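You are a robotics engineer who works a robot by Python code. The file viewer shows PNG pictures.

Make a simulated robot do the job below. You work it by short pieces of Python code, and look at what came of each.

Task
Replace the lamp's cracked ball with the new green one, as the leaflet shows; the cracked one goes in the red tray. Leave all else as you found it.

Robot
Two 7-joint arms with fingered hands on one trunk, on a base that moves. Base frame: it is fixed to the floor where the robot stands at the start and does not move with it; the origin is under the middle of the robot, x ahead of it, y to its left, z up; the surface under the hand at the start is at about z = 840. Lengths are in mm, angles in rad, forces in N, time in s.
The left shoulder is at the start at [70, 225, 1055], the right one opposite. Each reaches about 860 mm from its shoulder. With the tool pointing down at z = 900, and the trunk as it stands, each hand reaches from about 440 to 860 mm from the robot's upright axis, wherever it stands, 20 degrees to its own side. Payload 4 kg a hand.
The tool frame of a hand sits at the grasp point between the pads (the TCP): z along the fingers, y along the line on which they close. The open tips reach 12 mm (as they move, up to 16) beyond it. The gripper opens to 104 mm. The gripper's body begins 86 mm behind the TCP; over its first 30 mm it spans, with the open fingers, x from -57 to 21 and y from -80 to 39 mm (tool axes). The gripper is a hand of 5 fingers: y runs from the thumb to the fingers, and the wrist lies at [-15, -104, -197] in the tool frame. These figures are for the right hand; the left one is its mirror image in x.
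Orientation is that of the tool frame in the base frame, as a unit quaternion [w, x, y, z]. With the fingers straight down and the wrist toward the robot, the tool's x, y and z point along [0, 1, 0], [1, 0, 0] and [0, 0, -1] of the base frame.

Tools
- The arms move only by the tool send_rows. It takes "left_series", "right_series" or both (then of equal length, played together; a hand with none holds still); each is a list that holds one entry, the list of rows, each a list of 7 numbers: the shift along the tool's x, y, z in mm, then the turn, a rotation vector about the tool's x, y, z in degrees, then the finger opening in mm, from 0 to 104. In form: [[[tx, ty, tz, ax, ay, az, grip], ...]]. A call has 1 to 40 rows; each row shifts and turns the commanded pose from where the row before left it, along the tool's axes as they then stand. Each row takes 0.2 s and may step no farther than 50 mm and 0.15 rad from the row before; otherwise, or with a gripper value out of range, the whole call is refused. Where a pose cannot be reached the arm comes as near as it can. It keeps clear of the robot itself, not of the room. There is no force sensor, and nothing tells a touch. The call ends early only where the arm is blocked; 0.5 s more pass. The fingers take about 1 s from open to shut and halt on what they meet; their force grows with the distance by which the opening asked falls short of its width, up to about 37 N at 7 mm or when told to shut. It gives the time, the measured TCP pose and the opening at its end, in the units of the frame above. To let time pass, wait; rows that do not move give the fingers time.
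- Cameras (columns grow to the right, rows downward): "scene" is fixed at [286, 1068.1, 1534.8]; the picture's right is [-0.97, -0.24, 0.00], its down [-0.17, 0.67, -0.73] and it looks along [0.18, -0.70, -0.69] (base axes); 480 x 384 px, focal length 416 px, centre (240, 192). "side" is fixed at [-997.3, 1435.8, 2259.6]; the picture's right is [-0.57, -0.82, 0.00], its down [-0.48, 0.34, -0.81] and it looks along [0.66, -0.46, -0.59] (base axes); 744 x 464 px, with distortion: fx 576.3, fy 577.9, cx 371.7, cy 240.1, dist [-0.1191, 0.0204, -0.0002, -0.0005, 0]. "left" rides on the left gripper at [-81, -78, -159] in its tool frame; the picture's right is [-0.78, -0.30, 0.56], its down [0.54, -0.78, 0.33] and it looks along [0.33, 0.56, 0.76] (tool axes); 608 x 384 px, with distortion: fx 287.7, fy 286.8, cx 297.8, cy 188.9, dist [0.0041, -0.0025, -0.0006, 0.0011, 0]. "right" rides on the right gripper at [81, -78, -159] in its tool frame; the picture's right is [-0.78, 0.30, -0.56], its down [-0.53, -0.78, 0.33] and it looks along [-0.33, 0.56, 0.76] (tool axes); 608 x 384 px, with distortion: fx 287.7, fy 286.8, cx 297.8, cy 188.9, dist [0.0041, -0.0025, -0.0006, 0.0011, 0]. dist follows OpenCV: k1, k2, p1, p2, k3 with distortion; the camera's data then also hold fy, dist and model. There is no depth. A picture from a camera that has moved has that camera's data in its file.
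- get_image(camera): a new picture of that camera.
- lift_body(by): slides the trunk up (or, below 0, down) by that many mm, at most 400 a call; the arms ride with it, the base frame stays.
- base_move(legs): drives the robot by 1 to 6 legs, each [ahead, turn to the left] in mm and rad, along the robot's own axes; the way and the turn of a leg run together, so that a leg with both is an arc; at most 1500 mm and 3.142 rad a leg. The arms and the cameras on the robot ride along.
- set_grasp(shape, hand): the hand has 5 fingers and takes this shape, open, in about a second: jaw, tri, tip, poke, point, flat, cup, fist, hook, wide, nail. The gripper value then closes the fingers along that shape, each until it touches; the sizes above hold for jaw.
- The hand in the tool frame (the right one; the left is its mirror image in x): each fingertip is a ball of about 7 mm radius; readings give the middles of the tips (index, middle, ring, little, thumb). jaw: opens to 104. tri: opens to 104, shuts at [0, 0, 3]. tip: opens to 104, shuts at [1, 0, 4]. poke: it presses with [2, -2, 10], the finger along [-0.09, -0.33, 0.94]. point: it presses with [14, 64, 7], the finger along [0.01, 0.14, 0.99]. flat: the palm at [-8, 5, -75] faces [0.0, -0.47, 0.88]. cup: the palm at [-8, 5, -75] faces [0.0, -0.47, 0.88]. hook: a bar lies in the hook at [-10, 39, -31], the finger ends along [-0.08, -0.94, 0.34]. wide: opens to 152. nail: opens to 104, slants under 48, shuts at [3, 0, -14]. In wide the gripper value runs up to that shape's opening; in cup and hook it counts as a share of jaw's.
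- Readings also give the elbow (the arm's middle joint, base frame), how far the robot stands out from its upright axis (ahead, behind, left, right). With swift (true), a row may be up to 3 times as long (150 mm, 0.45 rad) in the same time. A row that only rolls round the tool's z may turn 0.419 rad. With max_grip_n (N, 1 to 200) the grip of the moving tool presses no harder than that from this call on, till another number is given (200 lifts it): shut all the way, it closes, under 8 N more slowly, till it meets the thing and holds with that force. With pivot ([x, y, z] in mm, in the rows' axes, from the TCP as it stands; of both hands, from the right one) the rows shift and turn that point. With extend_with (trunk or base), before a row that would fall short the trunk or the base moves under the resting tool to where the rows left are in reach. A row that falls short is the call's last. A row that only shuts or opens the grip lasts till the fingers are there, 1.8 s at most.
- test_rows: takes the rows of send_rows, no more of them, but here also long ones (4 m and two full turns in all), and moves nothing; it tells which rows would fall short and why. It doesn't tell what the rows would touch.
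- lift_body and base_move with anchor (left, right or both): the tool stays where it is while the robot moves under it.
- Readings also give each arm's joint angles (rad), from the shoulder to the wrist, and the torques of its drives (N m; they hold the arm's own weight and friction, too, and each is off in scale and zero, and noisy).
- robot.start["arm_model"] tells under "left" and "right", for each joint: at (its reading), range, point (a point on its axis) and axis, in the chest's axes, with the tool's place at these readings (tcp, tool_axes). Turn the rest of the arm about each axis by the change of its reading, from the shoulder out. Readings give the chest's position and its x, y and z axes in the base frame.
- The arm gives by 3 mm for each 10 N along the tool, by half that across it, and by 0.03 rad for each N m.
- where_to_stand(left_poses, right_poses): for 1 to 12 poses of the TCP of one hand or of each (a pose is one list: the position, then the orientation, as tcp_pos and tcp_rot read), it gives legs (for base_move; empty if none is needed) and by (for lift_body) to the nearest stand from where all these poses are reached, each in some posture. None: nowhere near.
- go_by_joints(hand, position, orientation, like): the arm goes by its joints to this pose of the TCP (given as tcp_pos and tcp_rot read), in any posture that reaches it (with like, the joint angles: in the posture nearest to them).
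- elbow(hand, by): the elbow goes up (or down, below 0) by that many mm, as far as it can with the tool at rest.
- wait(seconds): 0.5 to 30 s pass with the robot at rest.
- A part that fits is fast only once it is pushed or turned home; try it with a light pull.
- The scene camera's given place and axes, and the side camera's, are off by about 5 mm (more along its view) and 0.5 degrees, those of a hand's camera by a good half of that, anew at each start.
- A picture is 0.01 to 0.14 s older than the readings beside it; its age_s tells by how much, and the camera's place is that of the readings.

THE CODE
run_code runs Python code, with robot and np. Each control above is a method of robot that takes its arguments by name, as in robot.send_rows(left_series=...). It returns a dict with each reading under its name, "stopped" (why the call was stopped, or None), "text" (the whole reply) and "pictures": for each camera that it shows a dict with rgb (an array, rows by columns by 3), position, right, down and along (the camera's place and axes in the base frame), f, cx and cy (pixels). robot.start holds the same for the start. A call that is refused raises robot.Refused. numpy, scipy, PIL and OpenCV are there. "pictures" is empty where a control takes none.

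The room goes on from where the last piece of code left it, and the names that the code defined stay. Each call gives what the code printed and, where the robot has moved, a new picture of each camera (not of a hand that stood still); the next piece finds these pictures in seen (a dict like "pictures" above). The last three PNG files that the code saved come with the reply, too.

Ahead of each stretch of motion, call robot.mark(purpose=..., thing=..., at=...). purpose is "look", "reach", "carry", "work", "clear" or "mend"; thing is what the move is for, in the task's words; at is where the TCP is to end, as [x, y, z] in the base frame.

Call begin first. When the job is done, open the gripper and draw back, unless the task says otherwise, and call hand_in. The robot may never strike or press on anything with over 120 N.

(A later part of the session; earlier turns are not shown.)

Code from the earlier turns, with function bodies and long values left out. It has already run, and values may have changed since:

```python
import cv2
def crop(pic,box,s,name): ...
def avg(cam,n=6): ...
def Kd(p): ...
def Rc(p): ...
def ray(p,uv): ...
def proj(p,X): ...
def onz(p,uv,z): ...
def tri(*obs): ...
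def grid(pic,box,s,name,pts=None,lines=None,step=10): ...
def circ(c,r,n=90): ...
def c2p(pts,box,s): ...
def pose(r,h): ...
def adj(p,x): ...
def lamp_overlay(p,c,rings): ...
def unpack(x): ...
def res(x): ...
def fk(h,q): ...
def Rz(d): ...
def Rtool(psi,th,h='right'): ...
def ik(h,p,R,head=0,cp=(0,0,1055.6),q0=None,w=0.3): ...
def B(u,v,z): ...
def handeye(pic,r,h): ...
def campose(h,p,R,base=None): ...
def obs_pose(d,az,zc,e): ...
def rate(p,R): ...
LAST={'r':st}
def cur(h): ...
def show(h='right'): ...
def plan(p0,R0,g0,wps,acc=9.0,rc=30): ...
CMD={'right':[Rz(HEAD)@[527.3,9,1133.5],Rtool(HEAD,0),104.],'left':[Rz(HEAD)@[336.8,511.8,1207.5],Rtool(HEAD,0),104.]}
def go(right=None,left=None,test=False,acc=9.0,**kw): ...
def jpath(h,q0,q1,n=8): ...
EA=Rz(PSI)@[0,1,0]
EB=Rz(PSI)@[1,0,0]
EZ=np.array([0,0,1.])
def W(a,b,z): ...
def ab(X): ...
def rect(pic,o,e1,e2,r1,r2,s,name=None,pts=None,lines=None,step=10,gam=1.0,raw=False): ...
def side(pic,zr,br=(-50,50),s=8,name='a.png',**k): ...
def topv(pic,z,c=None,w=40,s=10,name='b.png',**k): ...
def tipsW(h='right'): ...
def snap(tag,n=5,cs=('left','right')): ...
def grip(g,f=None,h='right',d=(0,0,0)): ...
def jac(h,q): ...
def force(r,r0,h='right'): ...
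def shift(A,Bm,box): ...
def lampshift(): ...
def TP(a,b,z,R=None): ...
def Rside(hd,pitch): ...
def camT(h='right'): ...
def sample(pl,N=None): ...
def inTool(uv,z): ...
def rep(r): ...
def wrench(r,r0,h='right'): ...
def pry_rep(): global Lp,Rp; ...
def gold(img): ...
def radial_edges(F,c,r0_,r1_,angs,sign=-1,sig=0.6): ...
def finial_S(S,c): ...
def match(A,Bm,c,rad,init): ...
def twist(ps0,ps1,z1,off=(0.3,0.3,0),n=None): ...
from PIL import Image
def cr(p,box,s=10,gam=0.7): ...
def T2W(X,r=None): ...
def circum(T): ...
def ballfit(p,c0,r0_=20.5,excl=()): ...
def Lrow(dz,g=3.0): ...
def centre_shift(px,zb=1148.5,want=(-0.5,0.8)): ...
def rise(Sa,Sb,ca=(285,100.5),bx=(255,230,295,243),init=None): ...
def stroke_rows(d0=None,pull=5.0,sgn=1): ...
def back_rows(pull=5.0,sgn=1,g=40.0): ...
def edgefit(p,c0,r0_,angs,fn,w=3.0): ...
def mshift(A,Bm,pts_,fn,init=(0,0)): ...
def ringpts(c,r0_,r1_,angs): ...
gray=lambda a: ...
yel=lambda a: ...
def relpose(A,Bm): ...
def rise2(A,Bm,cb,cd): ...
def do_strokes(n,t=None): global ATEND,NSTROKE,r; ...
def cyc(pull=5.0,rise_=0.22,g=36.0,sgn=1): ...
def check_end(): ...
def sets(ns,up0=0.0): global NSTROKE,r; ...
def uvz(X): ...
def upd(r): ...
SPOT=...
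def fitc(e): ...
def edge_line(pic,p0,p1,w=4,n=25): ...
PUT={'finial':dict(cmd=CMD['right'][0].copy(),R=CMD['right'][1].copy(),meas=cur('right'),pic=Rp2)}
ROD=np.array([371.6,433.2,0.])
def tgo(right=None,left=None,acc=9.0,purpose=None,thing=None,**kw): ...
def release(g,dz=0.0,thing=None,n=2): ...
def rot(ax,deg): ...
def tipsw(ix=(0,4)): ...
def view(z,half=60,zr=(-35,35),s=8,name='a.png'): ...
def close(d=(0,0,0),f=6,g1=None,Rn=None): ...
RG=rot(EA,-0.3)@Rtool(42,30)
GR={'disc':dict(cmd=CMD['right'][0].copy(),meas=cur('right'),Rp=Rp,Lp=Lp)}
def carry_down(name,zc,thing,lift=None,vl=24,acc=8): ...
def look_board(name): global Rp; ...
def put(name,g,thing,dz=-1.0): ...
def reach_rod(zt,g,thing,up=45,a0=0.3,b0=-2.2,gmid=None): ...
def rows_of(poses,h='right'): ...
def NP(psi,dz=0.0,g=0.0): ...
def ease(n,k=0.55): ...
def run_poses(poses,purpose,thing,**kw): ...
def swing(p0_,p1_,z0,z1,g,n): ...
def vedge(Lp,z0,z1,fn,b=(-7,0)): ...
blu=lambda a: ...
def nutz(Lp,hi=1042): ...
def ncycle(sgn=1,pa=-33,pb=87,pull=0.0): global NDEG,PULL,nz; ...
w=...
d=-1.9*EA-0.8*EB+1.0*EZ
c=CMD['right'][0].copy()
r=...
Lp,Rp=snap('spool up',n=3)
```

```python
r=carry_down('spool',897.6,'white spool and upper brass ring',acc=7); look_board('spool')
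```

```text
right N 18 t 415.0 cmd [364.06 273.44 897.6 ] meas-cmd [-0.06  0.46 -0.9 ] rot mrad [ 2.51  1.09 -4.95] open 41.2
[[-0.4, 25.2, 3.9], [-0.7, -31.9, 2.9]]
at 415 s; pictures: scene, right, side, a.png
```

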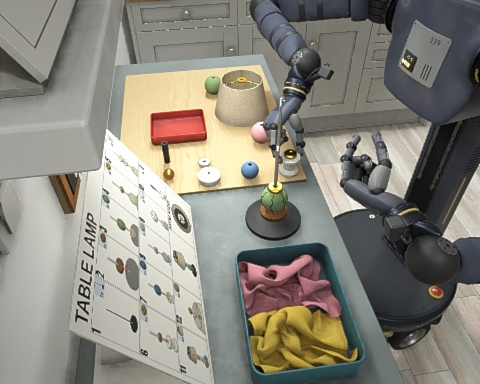

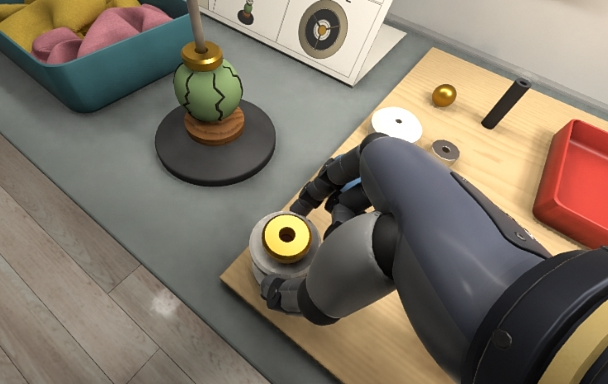

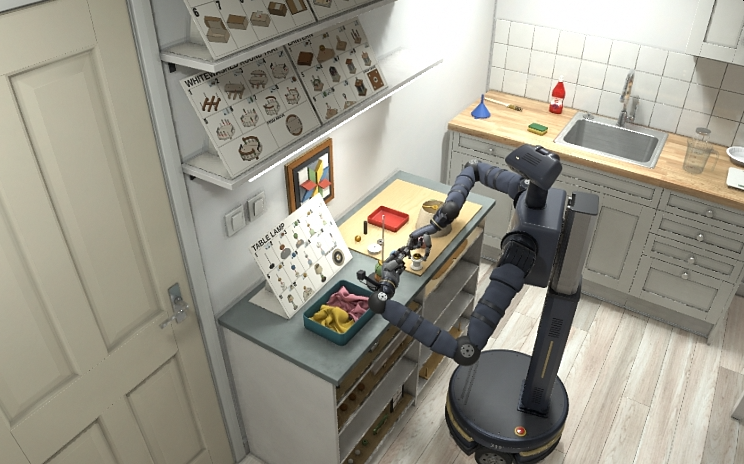

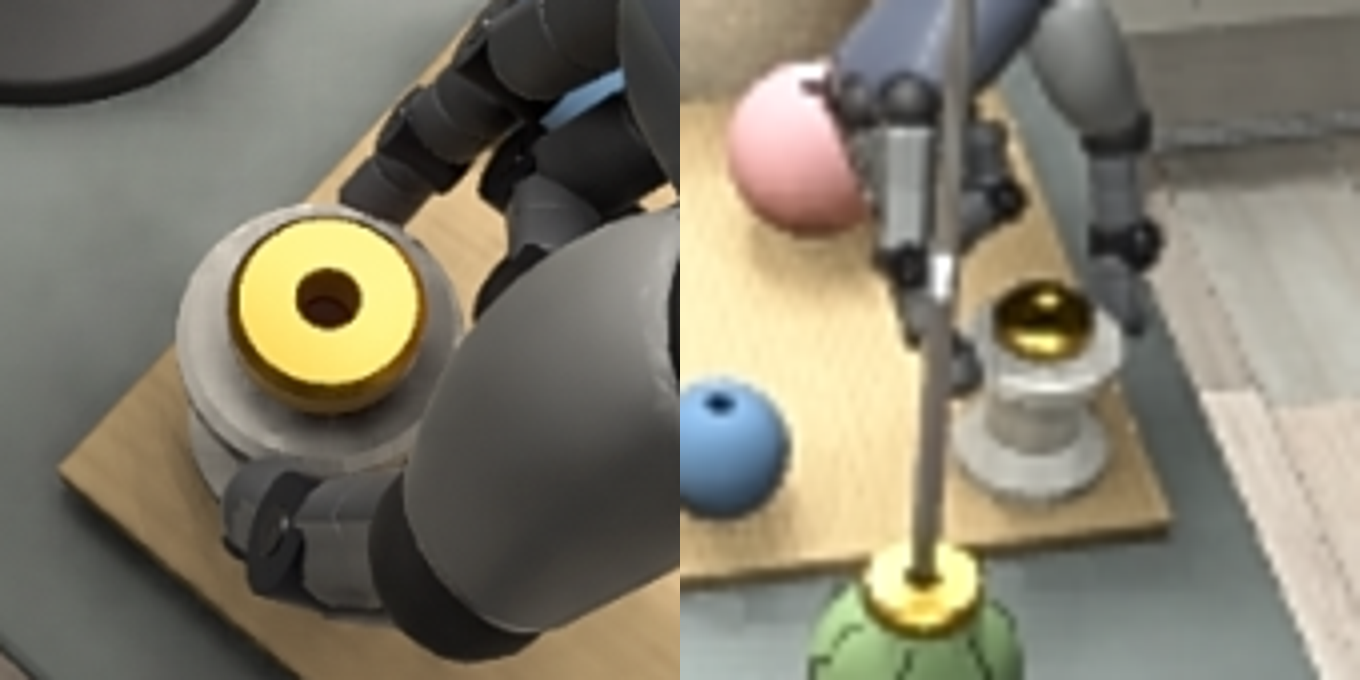

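```python
put('spool',62,'white spool',dz=-1.3)
c=CMD['right'][0]
w=[dict(p=c+[0,0,55],v=22,rc=22),dict(p=TP(-62,-1.8,943),R=RG,g=52,rc=30),dict(p=TP(-0.8,-1.8,934+4.2),g=50,v=20)]
r=tgo(right=w,purpose="reach",thing="lower brass ring")
Lp,Rp=snap('at ring4',n=3); view(933,half=50,zr=(-30,25),s=10)
Image.fromarray(cr(PUT['spool']['pic'],(205,160,375,330),4,0.9)).save('b.png')
```

```text
released 64.7 meas-cmd [ 0.24  0.26 -1.5 ]
right N 12 t 419.6 cmd [371.89 430.16 941.06] meas-cmd [0.41 0.94 1.14] rot mrad [-0.26 -0.36 -3.9 ] open 50.5
tips abz [array([  0.39,  31.04, 938.76]), array([ -0.48, -33.56, 939.15])]
at 420 s; pictures: scene, right, side, a.png, b.png
```

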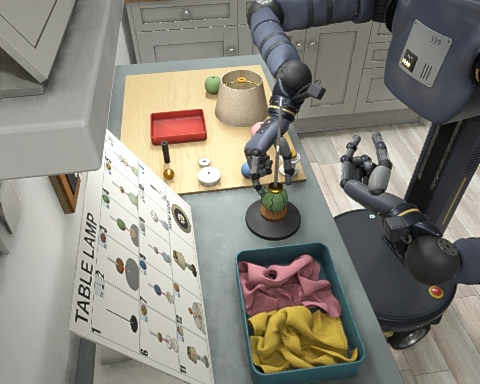

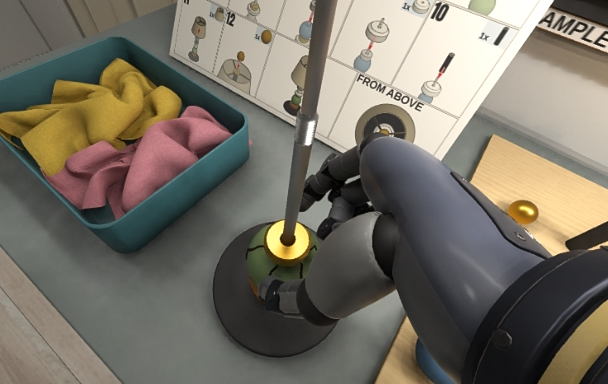

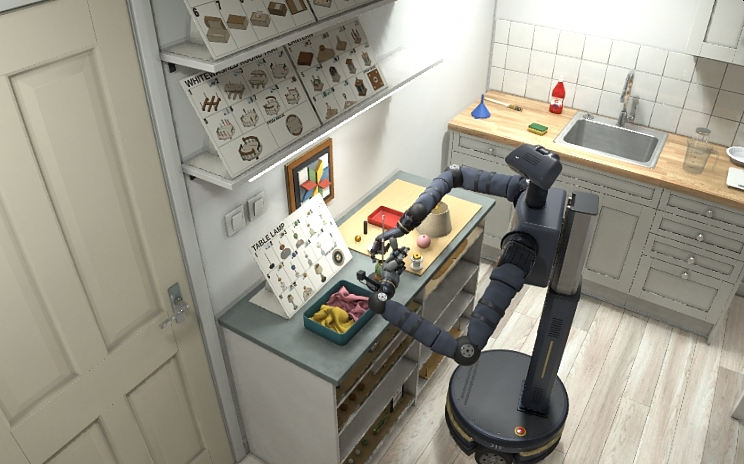

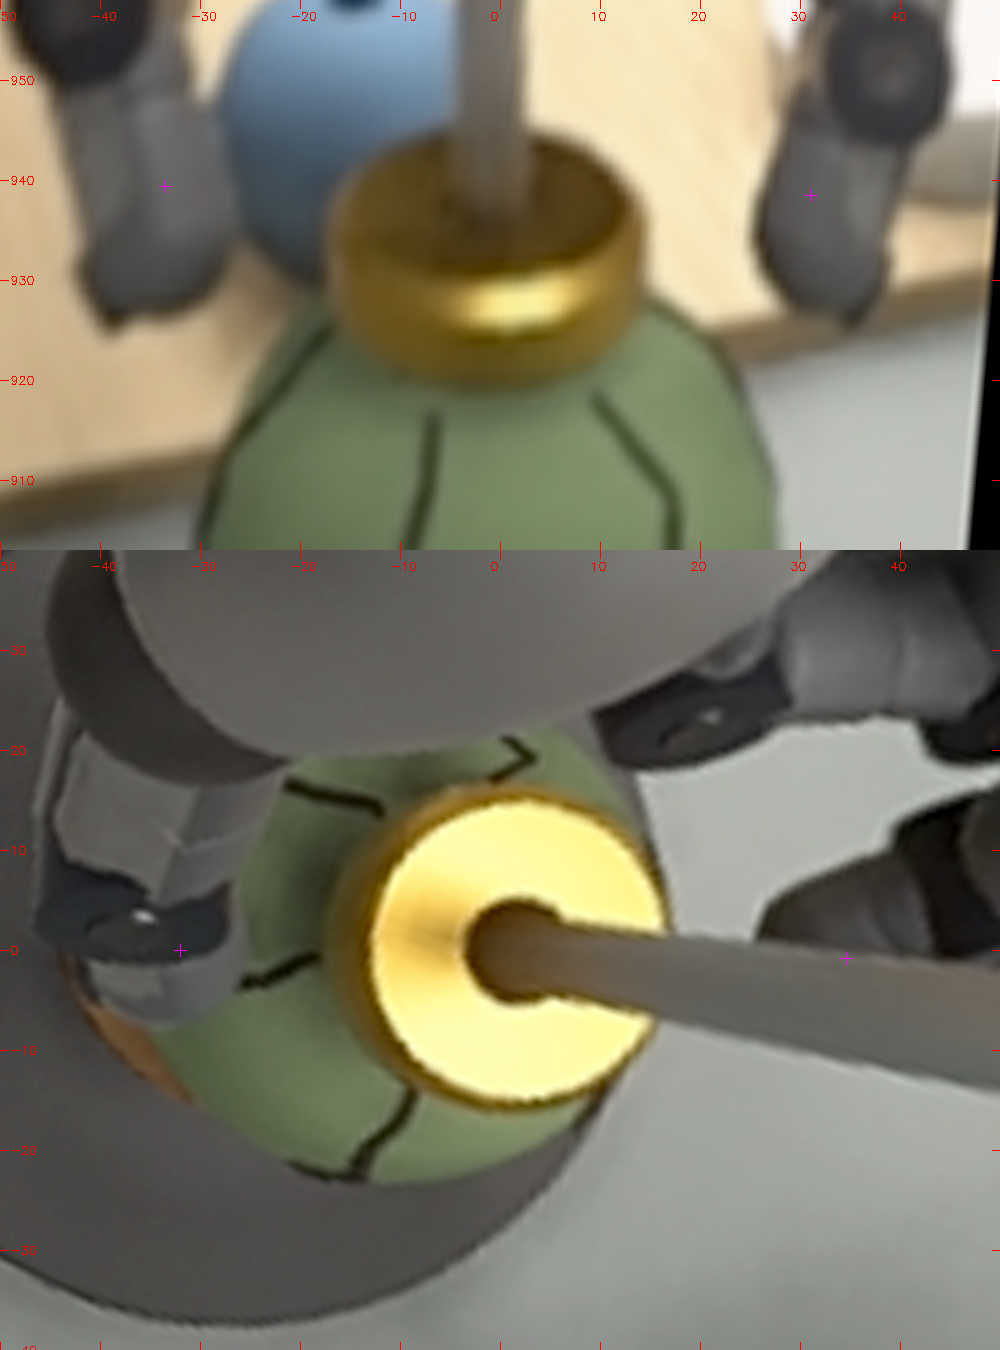

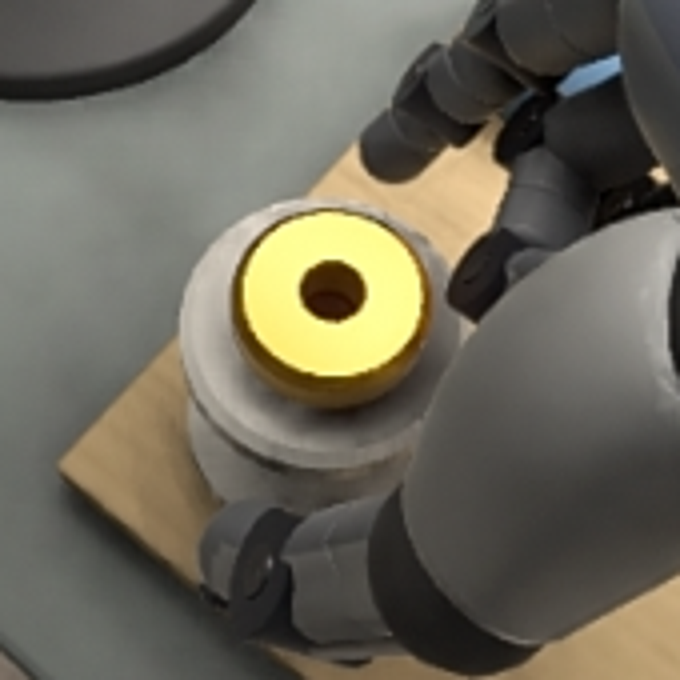

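```python
d=-0.4*EA-1.3*EZ
robot.mark(purpose="reach",thing="lower brass ring",at=(CMD['right'][0]+d).tolist())
r=close(d,8,g1=42)
Lp,Rp=snap('ring4 held',n=2); GR['ring4']=dict(cmd=CMD['right'][0].copy(),meas=cur('right'),Rp=Rp,Lp=Lp); view(933,half=50,zr=(-30,25),s=8,name='b.png')
assert 22<r['right_opening']<32
c=CMD['right'][0].copy()
r=tgo(right=[dict(p=c+[0,0,8],v=8,rc=0),dict(p=[c[0],c[1],1173],v=32)],acc=8,purpose="carry",thing="lower brass ring")
Lp,Rp=snap('ring4 up',n=3); view(1166,half=50,zr=(-30,20),s=10); GR['ring4']['up']=dict(cmd=CMD['right'][0].copy(),meas=cur('right'),Rp=Rp,Lp=Lp)
```

```text
closed t 421.7 open 27.5 [[0.0, 21.5, 4.6], [0.6, -20.9, 3.7]] tcp [ -3.61  -2.71 939.1 ]
tips abz [array([ -1.4 ,  18.82, 935.23]), array([ -1.16, -23.59, 936.08])]
right N 12 t 424.6 cmd [ 372.16  429.87 1173.  ] meas-cmd [ 3.34  1.33 -1.  ] rot mrad [-0.26 -0.36 -3.9 ] open 27.0
tips abz [array([  -1.06,   22.89, 1168.72]), array([  -1.65,  -19.31, 1168.98])]
at 425 s; pictures: scene, right, side, b.png, a.png
```

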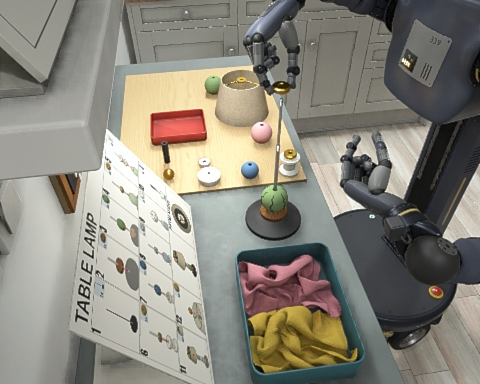

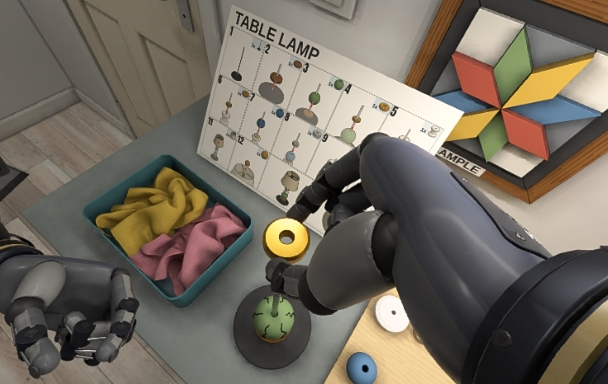

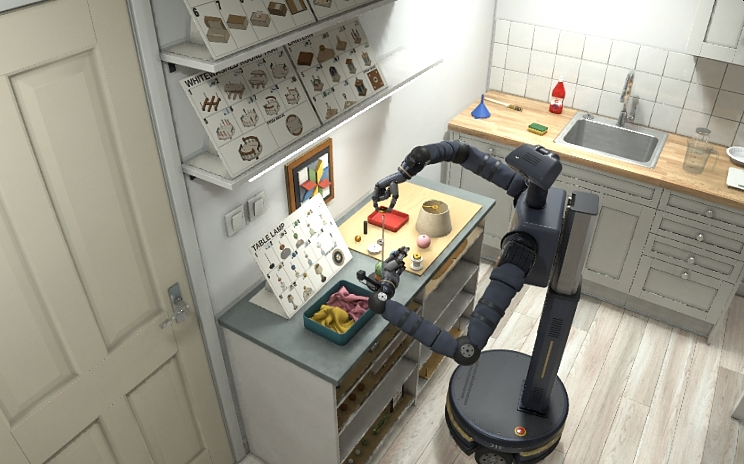

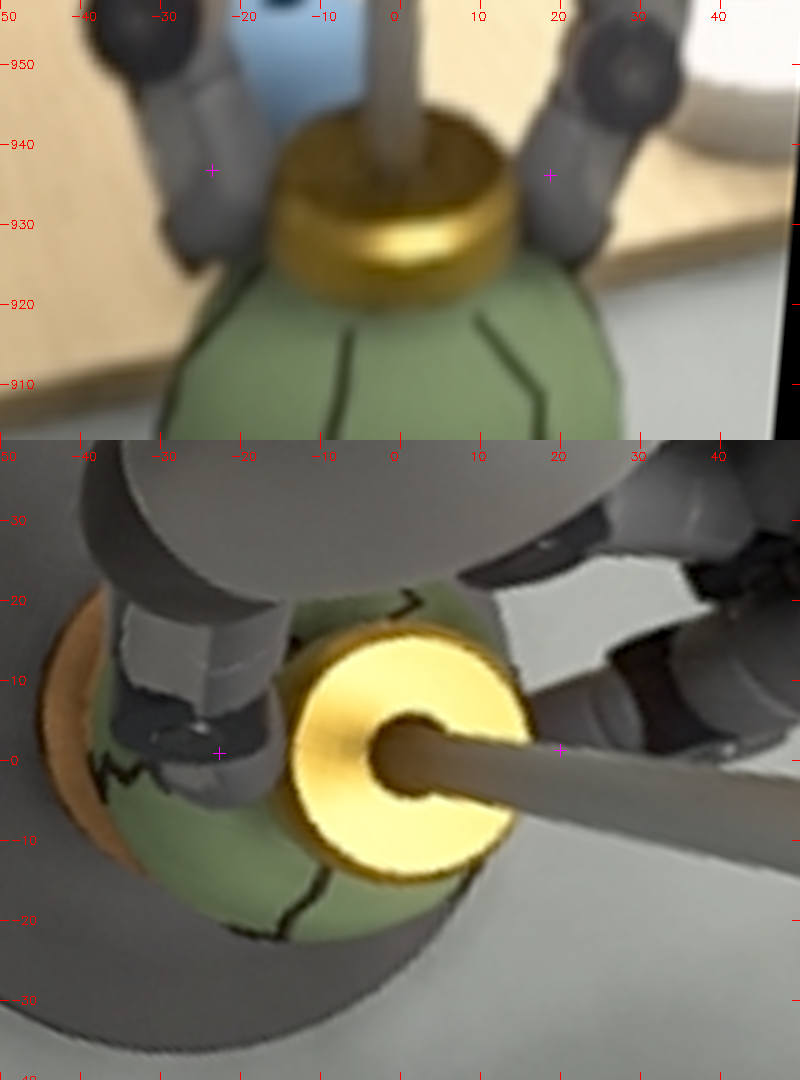

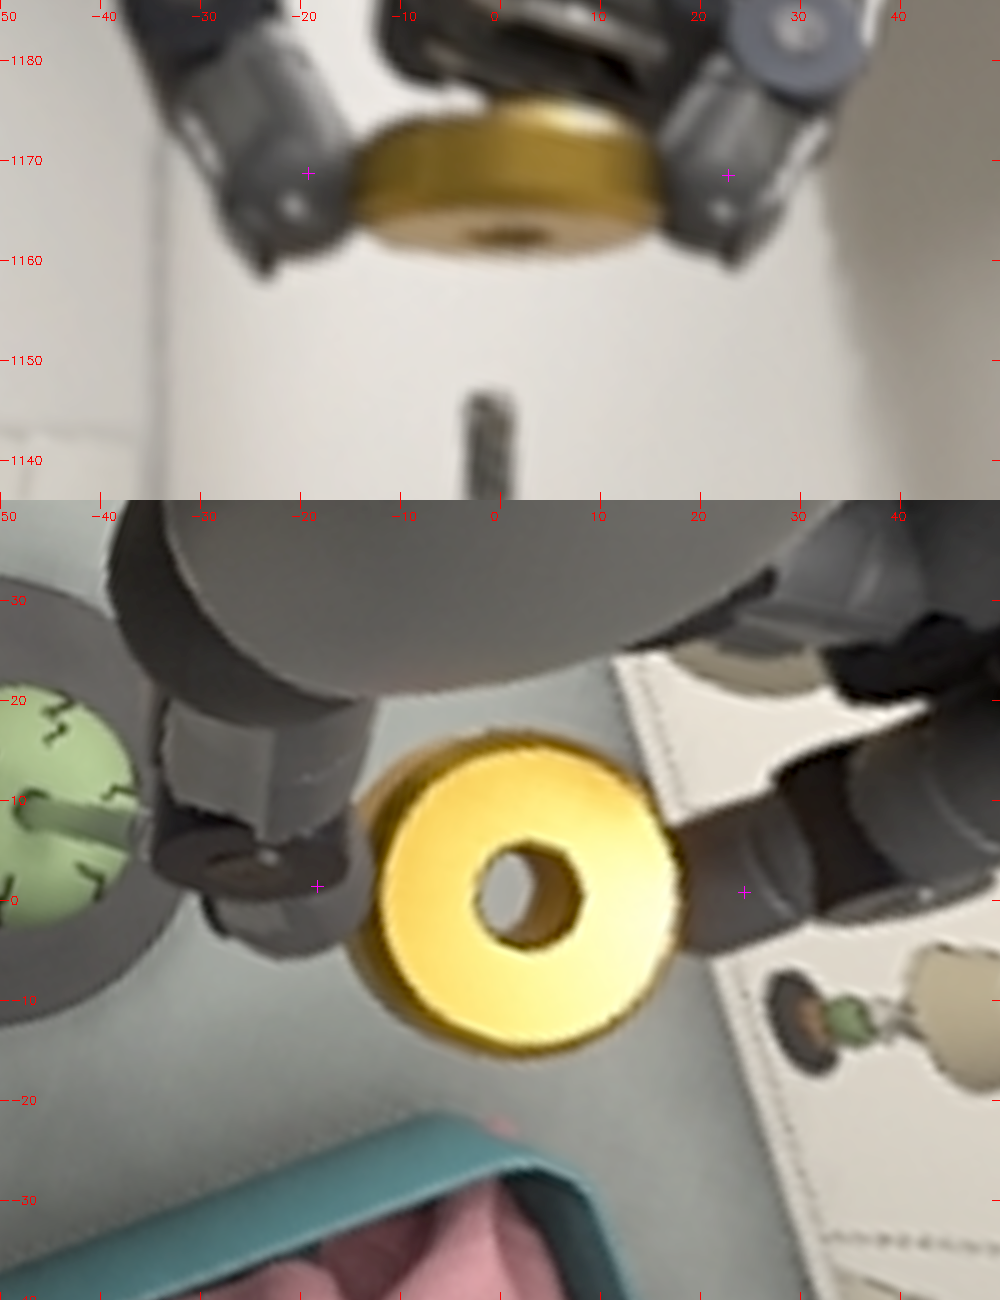

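```python
SPOT['ring4']=SPOT['collar']+0.8*EB
r=carry_down('ring4',869.2,'lower brass ring'); look_board('ring4')
```

```text
right N 18 t 428.4 cmd [574.83 294.78 869.2 ] meas-cmd [-0.73 -0.18 -0.7 ] rot mrad [ 0.53  1.41 -3.69] open 27.2
[[-0.2, 19.9, 4.0], [0.5, -21.4, 3.0]]
at 428 s; pictures: scene, right, side, a.png
```

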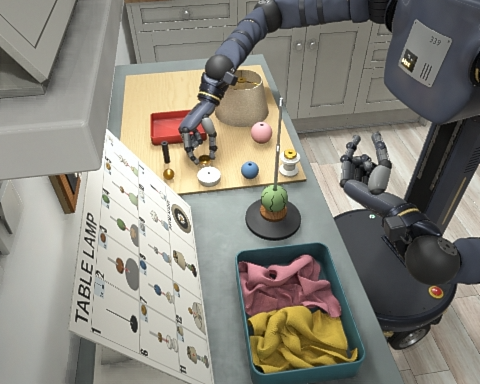

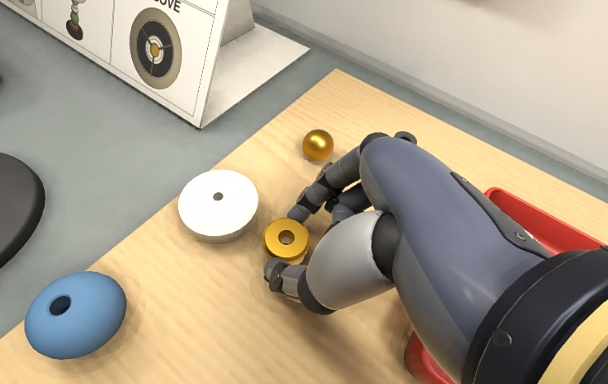

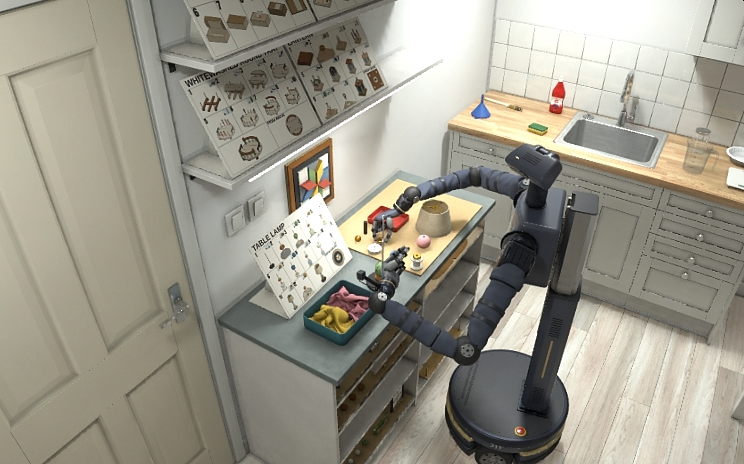

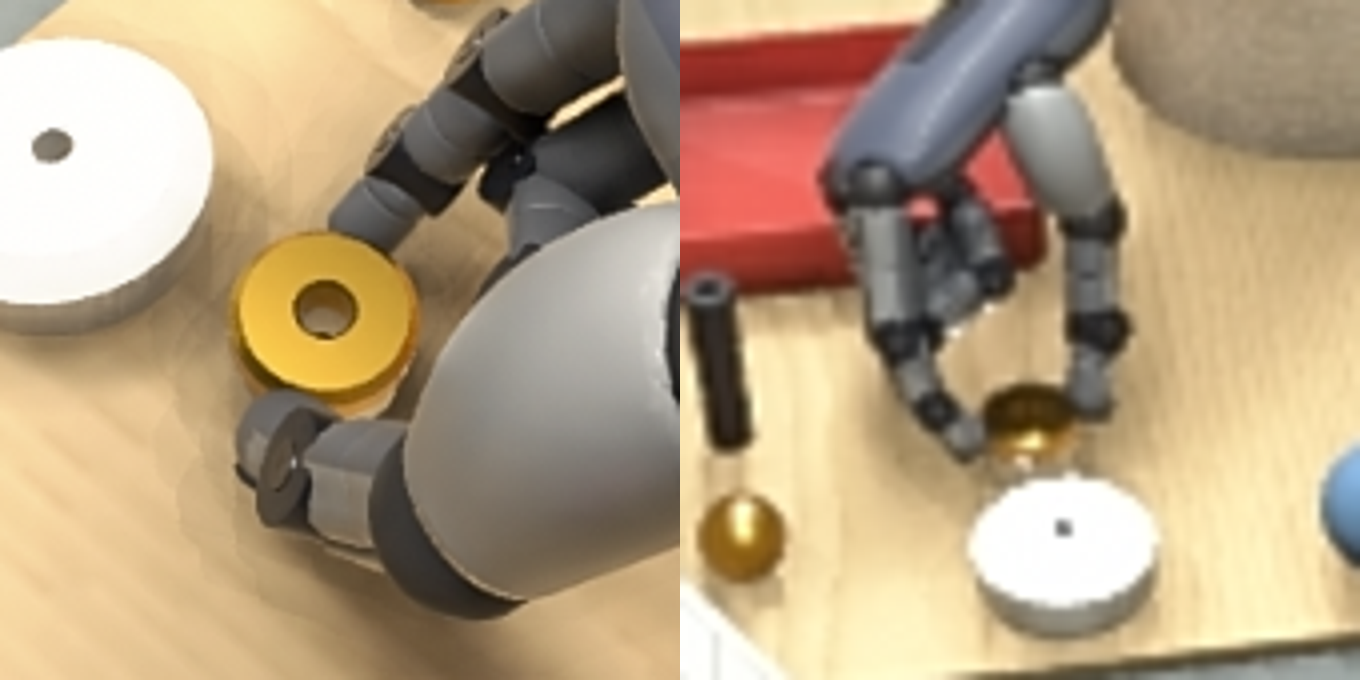

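```python
import inspect
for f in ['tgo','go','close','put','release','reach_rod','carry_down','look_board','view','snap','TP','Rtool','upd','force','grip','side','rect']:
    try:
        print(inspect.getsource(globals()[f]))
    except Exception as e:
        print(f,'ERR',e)
print(CMD)
```

```text
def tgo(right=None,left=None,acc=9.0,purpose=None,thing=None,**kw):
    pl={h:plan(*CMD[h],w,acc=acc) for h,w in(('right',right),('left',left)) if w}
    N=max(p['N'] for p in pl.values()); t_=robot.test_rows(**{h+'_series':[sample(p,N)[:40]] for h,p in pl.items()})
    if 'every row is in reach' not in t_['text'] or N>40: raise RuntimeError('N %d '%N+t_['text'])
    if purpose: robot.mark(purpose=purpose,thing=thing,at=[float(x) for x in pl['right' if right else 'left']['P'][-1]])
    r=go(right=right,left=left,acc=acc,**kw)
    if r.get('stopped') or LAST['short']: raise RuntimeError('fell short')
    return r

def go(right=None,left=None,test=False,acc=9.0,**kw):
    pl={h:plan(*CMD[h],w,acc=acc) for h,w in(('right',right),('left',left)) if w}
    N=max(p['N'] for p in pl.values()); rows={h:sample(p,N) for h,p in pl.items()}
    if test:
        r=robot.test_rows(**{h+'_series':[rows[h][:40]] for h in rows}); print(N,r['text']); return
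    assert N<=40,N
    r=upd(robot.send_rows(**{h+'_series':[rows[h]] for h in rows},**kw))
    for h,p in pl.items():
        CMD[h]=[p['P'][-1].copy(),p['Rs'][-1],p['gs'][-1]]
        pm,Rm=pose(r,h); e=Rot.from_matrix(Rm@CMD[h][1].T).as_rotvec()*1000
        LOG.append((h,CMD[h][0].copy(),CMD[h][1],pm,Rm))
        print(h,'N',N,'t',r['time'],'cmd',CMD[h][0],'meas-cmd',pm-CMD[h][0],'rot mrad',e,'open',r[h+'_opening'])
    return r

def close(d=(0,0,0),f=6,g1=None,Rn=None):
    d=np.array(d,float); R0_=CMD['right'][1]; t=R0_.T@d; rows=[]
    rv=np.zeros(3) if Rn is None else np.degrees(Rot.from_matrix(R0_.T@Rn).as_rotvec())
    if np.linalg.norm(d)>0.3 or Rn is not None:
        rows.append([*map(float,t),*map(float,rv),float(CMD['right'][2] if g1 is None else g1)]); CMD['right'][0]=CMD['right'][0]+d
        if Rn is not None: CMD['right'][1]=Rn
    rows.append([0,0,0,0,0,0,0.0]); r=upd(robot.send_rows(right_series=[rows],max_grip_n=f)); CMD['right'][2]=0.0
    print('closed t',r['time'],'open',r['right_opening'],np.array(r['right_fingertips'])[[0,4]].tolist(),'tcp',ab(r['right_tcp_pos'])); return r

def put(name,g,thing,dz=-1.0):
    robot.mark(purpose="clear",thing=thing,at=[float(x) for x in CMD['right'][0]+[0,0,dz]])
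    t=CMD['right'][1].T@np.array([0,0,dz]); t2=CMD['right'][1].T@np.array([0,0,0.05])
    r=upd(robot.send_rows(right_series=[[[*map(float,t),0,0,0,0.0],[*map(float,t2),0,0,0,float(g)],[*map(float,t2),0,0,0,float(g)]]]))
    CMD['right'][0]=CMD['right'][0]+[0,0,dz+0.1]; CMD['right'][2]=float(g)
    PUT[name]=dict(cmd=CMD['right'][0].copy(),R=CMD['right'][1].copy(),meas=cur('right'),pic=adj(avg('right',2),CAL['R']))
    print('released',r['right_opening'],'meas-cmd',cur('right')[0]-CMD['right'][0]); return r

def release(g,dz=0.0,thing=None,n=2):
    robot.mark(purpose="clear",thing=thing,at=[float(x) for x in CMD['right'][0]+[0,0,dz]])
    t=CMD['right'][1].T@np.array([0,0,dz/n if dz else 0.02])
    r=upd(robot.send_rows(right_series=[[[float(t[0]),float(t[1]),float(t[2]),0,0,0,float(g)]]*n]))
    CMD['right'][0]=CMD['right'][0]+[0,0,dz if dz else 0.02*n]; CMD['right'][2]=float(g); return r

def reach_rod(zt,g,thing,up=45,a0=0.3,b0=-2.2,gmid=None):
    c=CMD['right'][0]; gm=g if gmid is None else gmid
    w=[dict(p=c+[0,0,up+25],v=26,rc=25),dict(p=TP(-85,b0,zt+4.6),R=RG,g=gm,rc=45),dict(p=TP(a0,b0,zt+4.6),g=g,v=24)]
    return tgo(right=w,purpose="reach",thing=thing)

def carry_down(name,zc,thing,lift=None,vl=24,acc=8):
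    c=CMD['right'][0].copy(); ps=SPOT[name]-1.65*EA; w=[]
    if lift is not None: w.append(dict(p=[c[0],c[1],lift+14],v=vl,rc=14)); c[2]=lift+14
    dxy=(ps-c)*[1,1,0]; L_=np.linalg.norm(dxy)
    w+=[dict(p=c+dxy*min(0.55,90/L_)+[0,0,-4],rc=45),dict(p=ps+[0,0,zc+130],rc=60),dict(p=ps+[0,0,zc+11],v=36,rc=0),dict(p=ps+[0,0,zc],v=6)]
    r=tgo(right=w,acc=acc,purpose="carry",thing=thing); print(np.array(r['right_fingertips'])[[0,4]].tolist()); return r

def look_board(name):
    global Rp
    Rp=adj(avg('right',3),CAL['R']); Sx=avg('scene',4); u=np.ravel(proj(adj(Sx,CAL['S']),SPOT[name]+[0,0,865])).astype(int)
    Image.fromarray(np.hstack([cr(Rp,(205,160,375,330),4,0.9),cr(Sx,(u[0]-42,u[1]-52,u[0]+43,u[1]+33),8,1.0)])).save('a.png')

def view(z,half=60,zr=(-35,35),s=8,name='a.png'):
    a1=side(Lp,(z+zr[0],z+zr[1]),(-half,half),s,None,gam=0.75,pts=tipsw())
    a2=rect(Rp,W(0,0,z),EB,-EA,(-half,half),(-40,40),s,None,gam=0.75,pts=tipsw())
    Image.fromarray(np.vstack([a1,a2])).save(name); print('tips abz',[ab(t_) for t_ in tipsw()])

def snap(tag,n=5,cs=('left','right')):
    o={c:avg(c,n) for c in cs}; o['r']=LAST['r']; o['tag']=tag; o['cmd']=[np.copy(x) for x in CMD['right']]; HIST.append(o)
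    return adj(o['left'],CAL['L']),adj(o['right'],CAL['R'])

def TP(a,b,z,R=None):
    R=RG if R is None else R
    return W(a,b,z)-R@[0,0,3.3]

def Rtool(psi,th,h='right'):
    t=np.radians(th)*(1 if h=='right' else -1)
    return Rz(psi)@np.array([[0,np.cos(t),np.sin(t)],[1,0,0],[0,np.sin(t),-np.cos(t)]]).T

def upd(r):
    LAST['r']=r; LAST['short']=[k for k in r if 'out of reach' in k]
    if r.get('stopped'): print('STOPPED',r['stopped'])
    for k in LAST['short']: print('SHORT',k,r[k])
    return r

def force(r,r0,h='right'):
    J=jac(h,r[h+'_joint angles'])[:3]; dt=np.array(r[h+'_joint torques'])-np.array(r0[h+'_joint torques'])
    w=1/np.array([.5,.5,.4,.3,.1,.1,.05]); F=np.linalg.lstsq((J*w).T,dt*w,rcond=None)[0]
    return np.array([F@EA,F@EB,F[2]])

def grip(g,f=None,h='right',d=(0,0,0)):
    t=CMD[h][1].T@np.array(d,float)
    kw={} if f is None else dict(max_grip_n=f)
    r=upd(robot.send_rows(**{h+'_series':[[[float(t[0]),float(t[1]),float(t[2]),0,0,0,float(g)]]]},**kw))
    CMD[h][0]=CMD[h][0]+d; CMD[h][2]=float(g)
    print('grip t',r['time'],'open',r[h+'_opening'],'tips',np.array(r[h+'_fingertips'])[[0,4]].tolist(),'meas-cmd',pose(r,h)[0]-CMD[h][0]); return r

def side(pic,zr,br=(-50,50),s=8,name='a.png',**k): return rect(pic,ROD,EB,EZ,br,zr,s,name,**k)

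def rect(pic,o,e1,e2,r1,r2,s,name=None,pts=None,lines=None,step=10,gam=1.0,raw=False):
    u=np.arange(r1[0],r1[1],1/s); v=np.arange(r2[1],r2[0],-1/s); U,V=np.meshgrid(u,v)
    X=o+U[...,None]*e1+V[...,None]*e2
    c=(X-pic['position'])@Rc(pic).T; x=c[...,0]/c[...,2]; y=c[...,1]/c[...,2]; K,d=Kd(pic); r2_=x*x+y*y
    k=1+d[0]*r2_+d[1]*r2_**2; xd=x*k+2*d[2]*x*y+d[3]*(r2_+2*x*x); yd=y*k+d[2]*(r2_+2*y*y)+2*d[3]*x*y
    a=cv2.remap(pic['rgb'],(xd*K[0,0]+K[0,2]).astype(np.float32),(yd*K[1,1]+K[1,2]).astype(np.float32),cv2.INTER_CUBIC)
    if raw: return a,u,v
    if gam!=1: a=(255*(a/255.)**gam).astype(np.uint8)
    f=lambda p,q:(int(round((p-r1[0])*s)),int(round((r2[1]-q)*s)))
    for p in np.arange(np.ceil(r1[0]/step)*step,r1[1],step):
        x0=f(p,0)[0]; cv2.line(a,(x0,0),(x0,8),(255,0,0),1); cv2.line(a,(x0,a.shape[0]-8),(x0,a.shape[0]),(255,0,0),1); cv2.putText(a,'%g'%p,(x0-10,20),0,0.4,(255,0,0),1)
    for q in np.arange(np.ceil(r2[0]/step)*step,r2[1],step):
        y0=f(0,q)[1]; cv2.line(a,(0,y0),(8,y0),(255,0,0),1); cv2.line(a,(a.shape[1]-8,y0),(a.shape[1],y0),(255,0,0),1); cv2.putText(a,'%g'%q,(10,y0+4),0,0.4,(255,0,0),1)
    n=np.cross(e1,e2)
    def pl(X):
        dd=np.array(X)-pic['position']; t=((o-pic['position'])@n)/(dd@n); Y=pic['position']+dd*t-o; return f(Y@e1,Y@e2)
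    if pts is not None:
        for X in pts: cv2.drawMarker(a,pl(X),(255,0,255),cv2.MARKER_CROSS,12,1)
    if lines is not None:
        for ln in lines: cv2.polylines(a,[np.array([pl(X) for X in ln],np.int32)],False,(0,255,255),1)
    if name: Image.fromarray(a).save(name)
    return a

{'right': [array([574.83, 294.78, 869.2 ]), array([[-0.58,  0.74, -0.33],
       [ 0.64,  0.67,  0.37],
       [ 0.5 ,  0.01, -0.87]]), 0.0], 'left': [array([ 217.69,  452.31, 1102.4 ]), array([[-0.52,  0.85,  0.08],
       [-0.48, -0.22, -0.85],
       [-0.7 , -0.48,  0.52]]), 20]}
at 428 s; pictures: none, as the robot has not moved
```

```python
Sx=avg('scene',4); Image.fromarray(cv2.resize(Sx['rgb'],None,fx=2.4,fy=2.4,interpolation=cv2.INTER_CUBIC)).save('b.png')
Lp,Rp=snap('ctx',3)
Image.fromarray(np.vstack([cv2.resize(Lp['rgb'],None,fx=1.6,fy=1.6,interpolation=cv2.INTER_CUBIC),cv2.resize(Rp['rgb'],None,fx=1.6,fy=1.6,interpolation=cv2.INTER_CUBIC)])).save('c.png')
look_board('ring4')
print(EA,EB,ROD,B(0,0),B(1,0)-B(0,0),B(0,1)-B(0,0))
print(SPOT); print({k:(v['cmd'],v['meas'][0]) for k,v in PUT.items()}); print(GR.keys())
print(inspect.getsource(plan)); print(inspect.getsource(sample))
```

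```text
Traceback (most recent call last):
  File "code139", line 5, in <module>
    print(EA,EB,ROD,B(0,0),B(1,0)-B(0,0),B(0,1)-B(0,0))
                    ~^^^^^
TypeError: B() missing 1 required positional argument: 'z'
at 428 s; pictures: b.png, c.png, a.png
```

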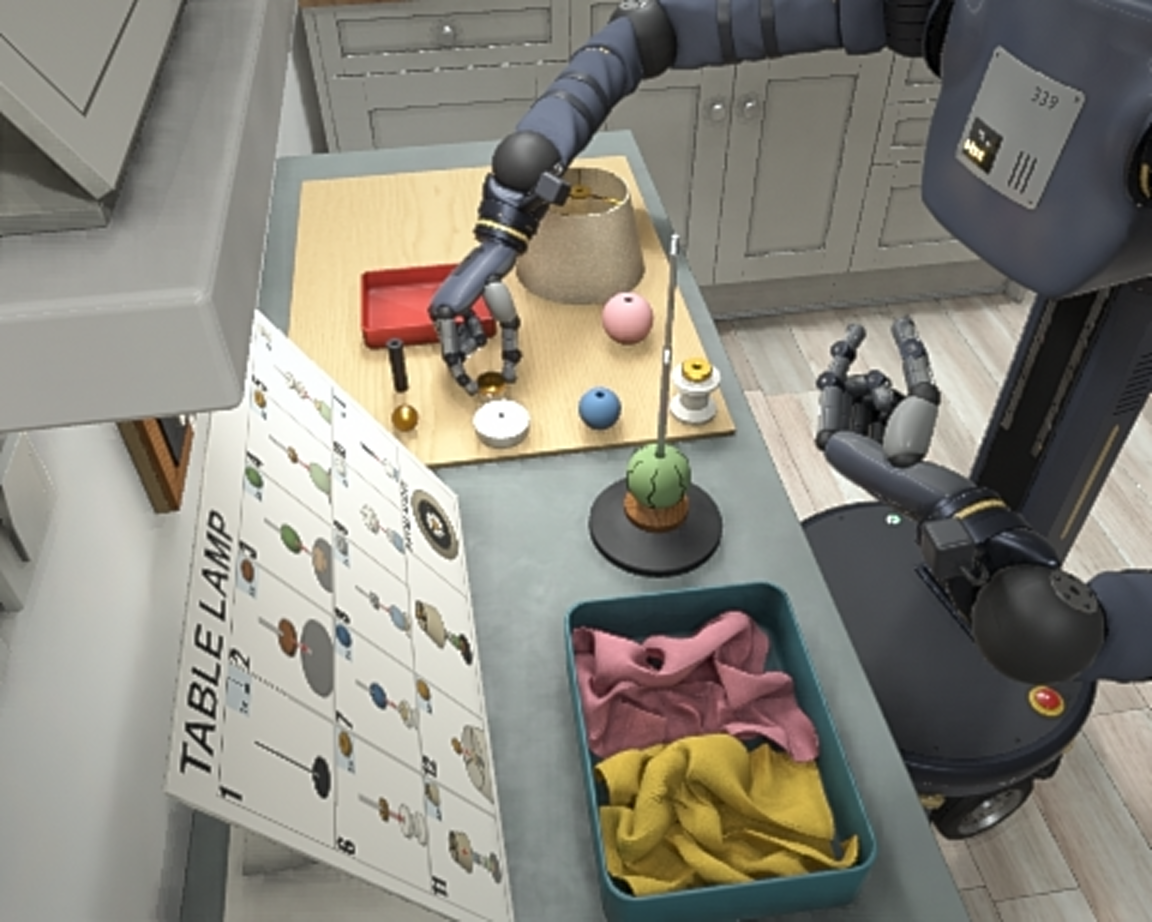

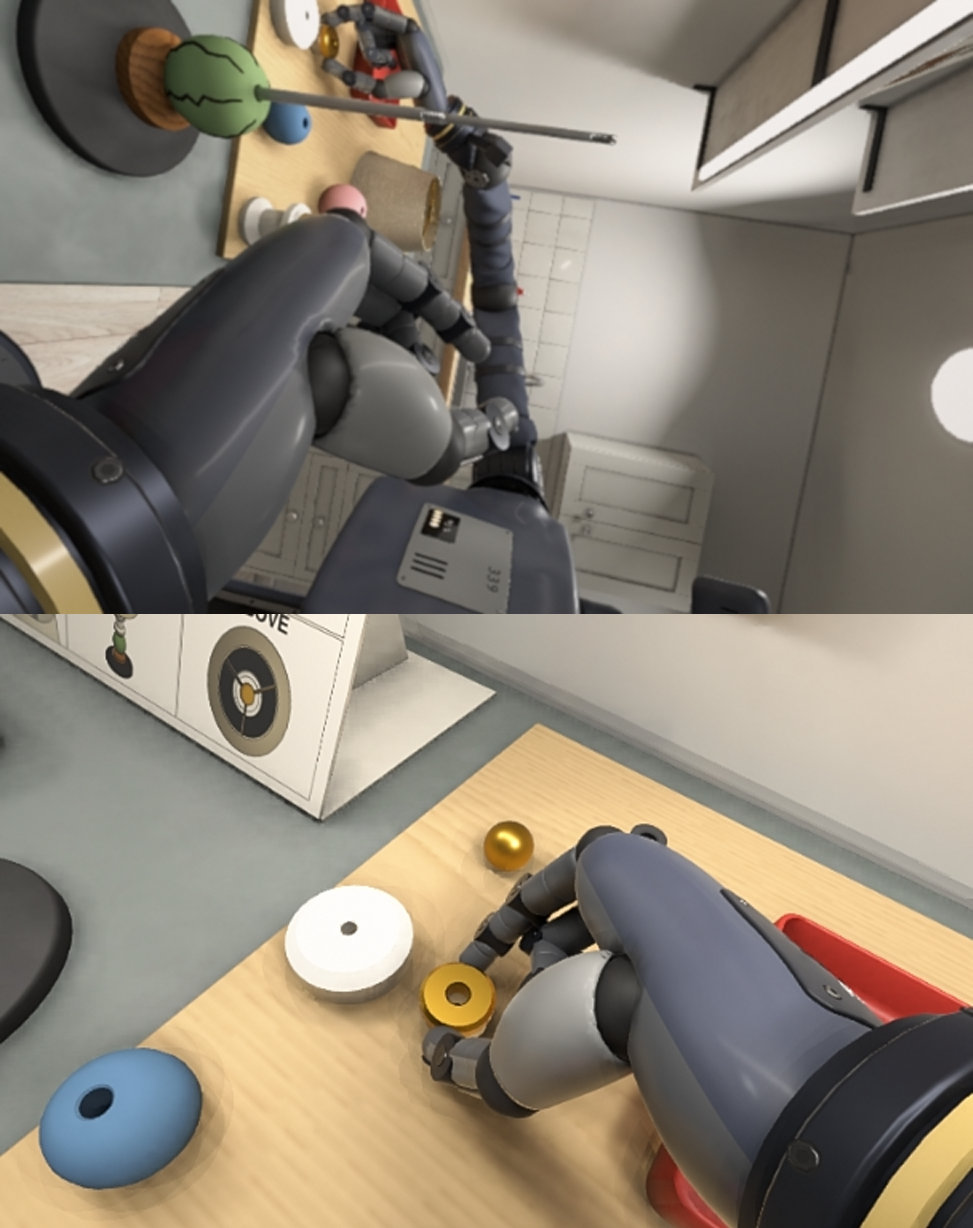

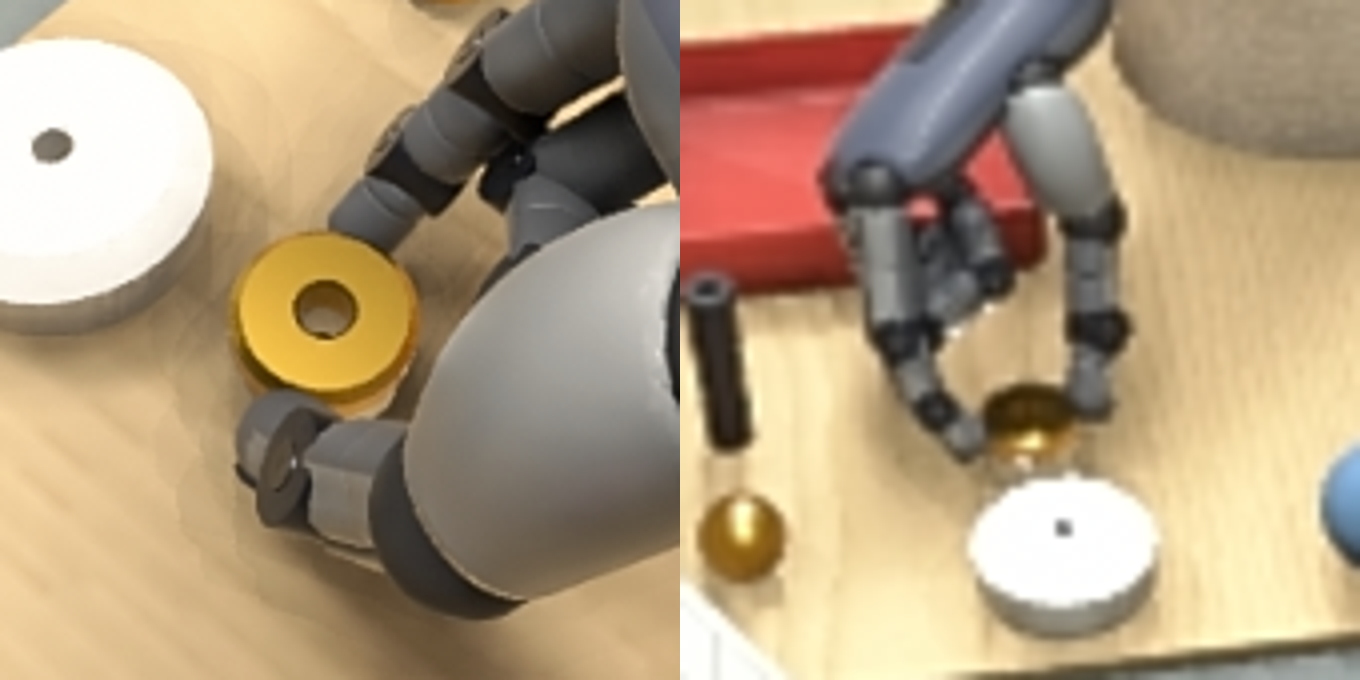

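```python
print(EA,EB,ROD,B(0,0,0),B(1,0,0)-B(0,0,0),B(0,1,0)-B(0,0,0))
print(SPOT); print({k:(v['cmd'],v['meas'][0]) for k,v in PUT.items()}); print({k:list(v.keys()) if isinstance(v,dict) else type(v) for k,v in GR.items()})
print(LAST['r']['text'])
```

```text
[-0.67  0.74  0.  ] [0.74 0.67 0.  ] [371.6 433.2   0. ] [315.57 289.5    0.  ] [ 0.39 -0.92  0.  ] [0.92 0.39 0.  ]
{'finial': array([639.13, 370.78,   0.  ]), 'sleeve': array([671.53, 306.33,   0.  ]), 'disc': array([545.36, 348.86,   0.  ]), 'collar': array([573.13, 295.47,   0.  ]), 'blue': array([452.39, 312.11,   0.  ]), 'ring6': array([489.38, 262.58,   0.  ]), 'spool': array([362.96, 274.66,   0.  ]), 'shade': array([523.91,  29.97,   0.  ]), 'ring4': array([573.73, 296.01,   0.  ])}
{'finial': (array([638.63, 367.48, 861.  ]), array([637.5, 366.9, 861.2])), 'shade': (array([523.91,  29.97, 950.  ]), array([520.7,  30.8, 947.1])), 'sleeve': (array([671.53, 306.33, 879.  ]), array([671.6, 305.3, 875.9])), 'disc': (array([546.47, 347.64, 862.1 ]), array([545.8, 347.4, 860.9])), 'collar': (array([574.24, 294.25, 859.  ]), array([572.6, 294.3, 860.4])), 'blue': (array([453.5 , 310.88, 872.5 ]), array([453.8, 312.1, 872.4])), 'spool': (array([364.06, 273.44, 896.4 ]), array([364.3, 273.7, 894.9]))}
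{'disc': ['cmd', 'meas', 'Rp', 'Lp', 'up'], 'collar': ['cmd', 'meas', 'Rp', 'Lp', 'up'], 'blue': ['cmd', 'meas', 'Rp', 'Lp', 'up'], 'spool': ['cmd', 'meas', 'Rp', 'Lp', 'up'], 'ring4': ['cmd', 'meas', 'Rp', 'Lp', 'up']}
time: 428.4
left_tcp_pos: [218.1, 452.5, 1101.9]
left_tcp_rot: [-0.442, -0.209, -0.44, 0.753]
left_opening: 18.1
left_shape: tip
left_fingertips: [[-1.5, 17.2, 4.4], [8.4, -4.3, -47.5], [25.2, -6.9, -56.1], [36.8, -8.3, -61.7], [-0.2, -16.7, 2.9]]
left_joint angles: [0.33, 0.859, -0.038, 1.669, 2.55, -1.428, 1.131]
left_joint torques: [11.1, 10.38, 5.31, 3.35, 0.87, 0.18, 0.04]
left_elbow: [-141.4, 479.1, 940.0]
right_tcp_pos: [574.1, 294.6, 868.5]
right_tcp_rot: [-0.236, 0.394, 0.882, 0.108]
right_opening: 27.2
right_shape: tip
right_fingertips: [[-0.2, 19.9, 4.0], [-7.8, -2.1, -58.7], [-25.3, -5.4, -65.5], [-37.5, -4.8, -71.6], [0.5, -21.4, 3.0]]
right_joint angles: [1.248, 0.707, -1.415, 1.536, -1.944, 0.702, -2.197]
right_joint torques: [16.91, 0.89, 7.2, 2.79, -0.19, -0.81, 0.11]
right_elbow: [503.4, -162.4, 1055.5]
right joints allow a turn about the tool's z of: [2.269, -0.349]
trunk travel left (down, up): [-630.0, 310.0]
robot x, y, heading: [2.3, 0.4, 0.614]
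stands out: [687.0, 270.0, 544.0, 497.0]
chest position: [-0.3, -0.5, 1137.0]
chest axes: [[0.818, 0.5753, -0.0002], [-0.5753, 0.818, 0.0], [0.0002, 0.0002, 1.0]]
at 428 s; pictures: none, as the robot has not moved
```

```python
put('ring4',46,'lower brass ring',dz=-0.8)
c=CMD['right'][0].copy(); zt=899.5
w=[dict(p=c+[0,0,75],v=26,rc=28),dict(p=TP(-90,-1.6,zt+4.6+22),R=RG,g=78,rc=45),dict(p=TP(-0.3,-1.6,zt+4.6),g=78,v=24)]
tgo(right=w,purpose="reach",thing="cracked ball")
Lp,Rp=snap('crk0',4); view(zt,half=70,zr=(-45,45),s=7)
```

```text
released 45.9 meas-cmd [ 0.67 -1.18 -1.3 ]
right N 15 t 433.8 cmd [371.7  430.67 906.96] meas-cmd [ 1.4   0.53 -1.76] rot mrad [ 1.51 -1.14 -4.37] open 77.5
tips abz [array([ -0.45,  45.51, 901.85]), array([ -0.39, -47.1 , 902.38])]
at 434 s; pictures: scene, right, side, a.png
```

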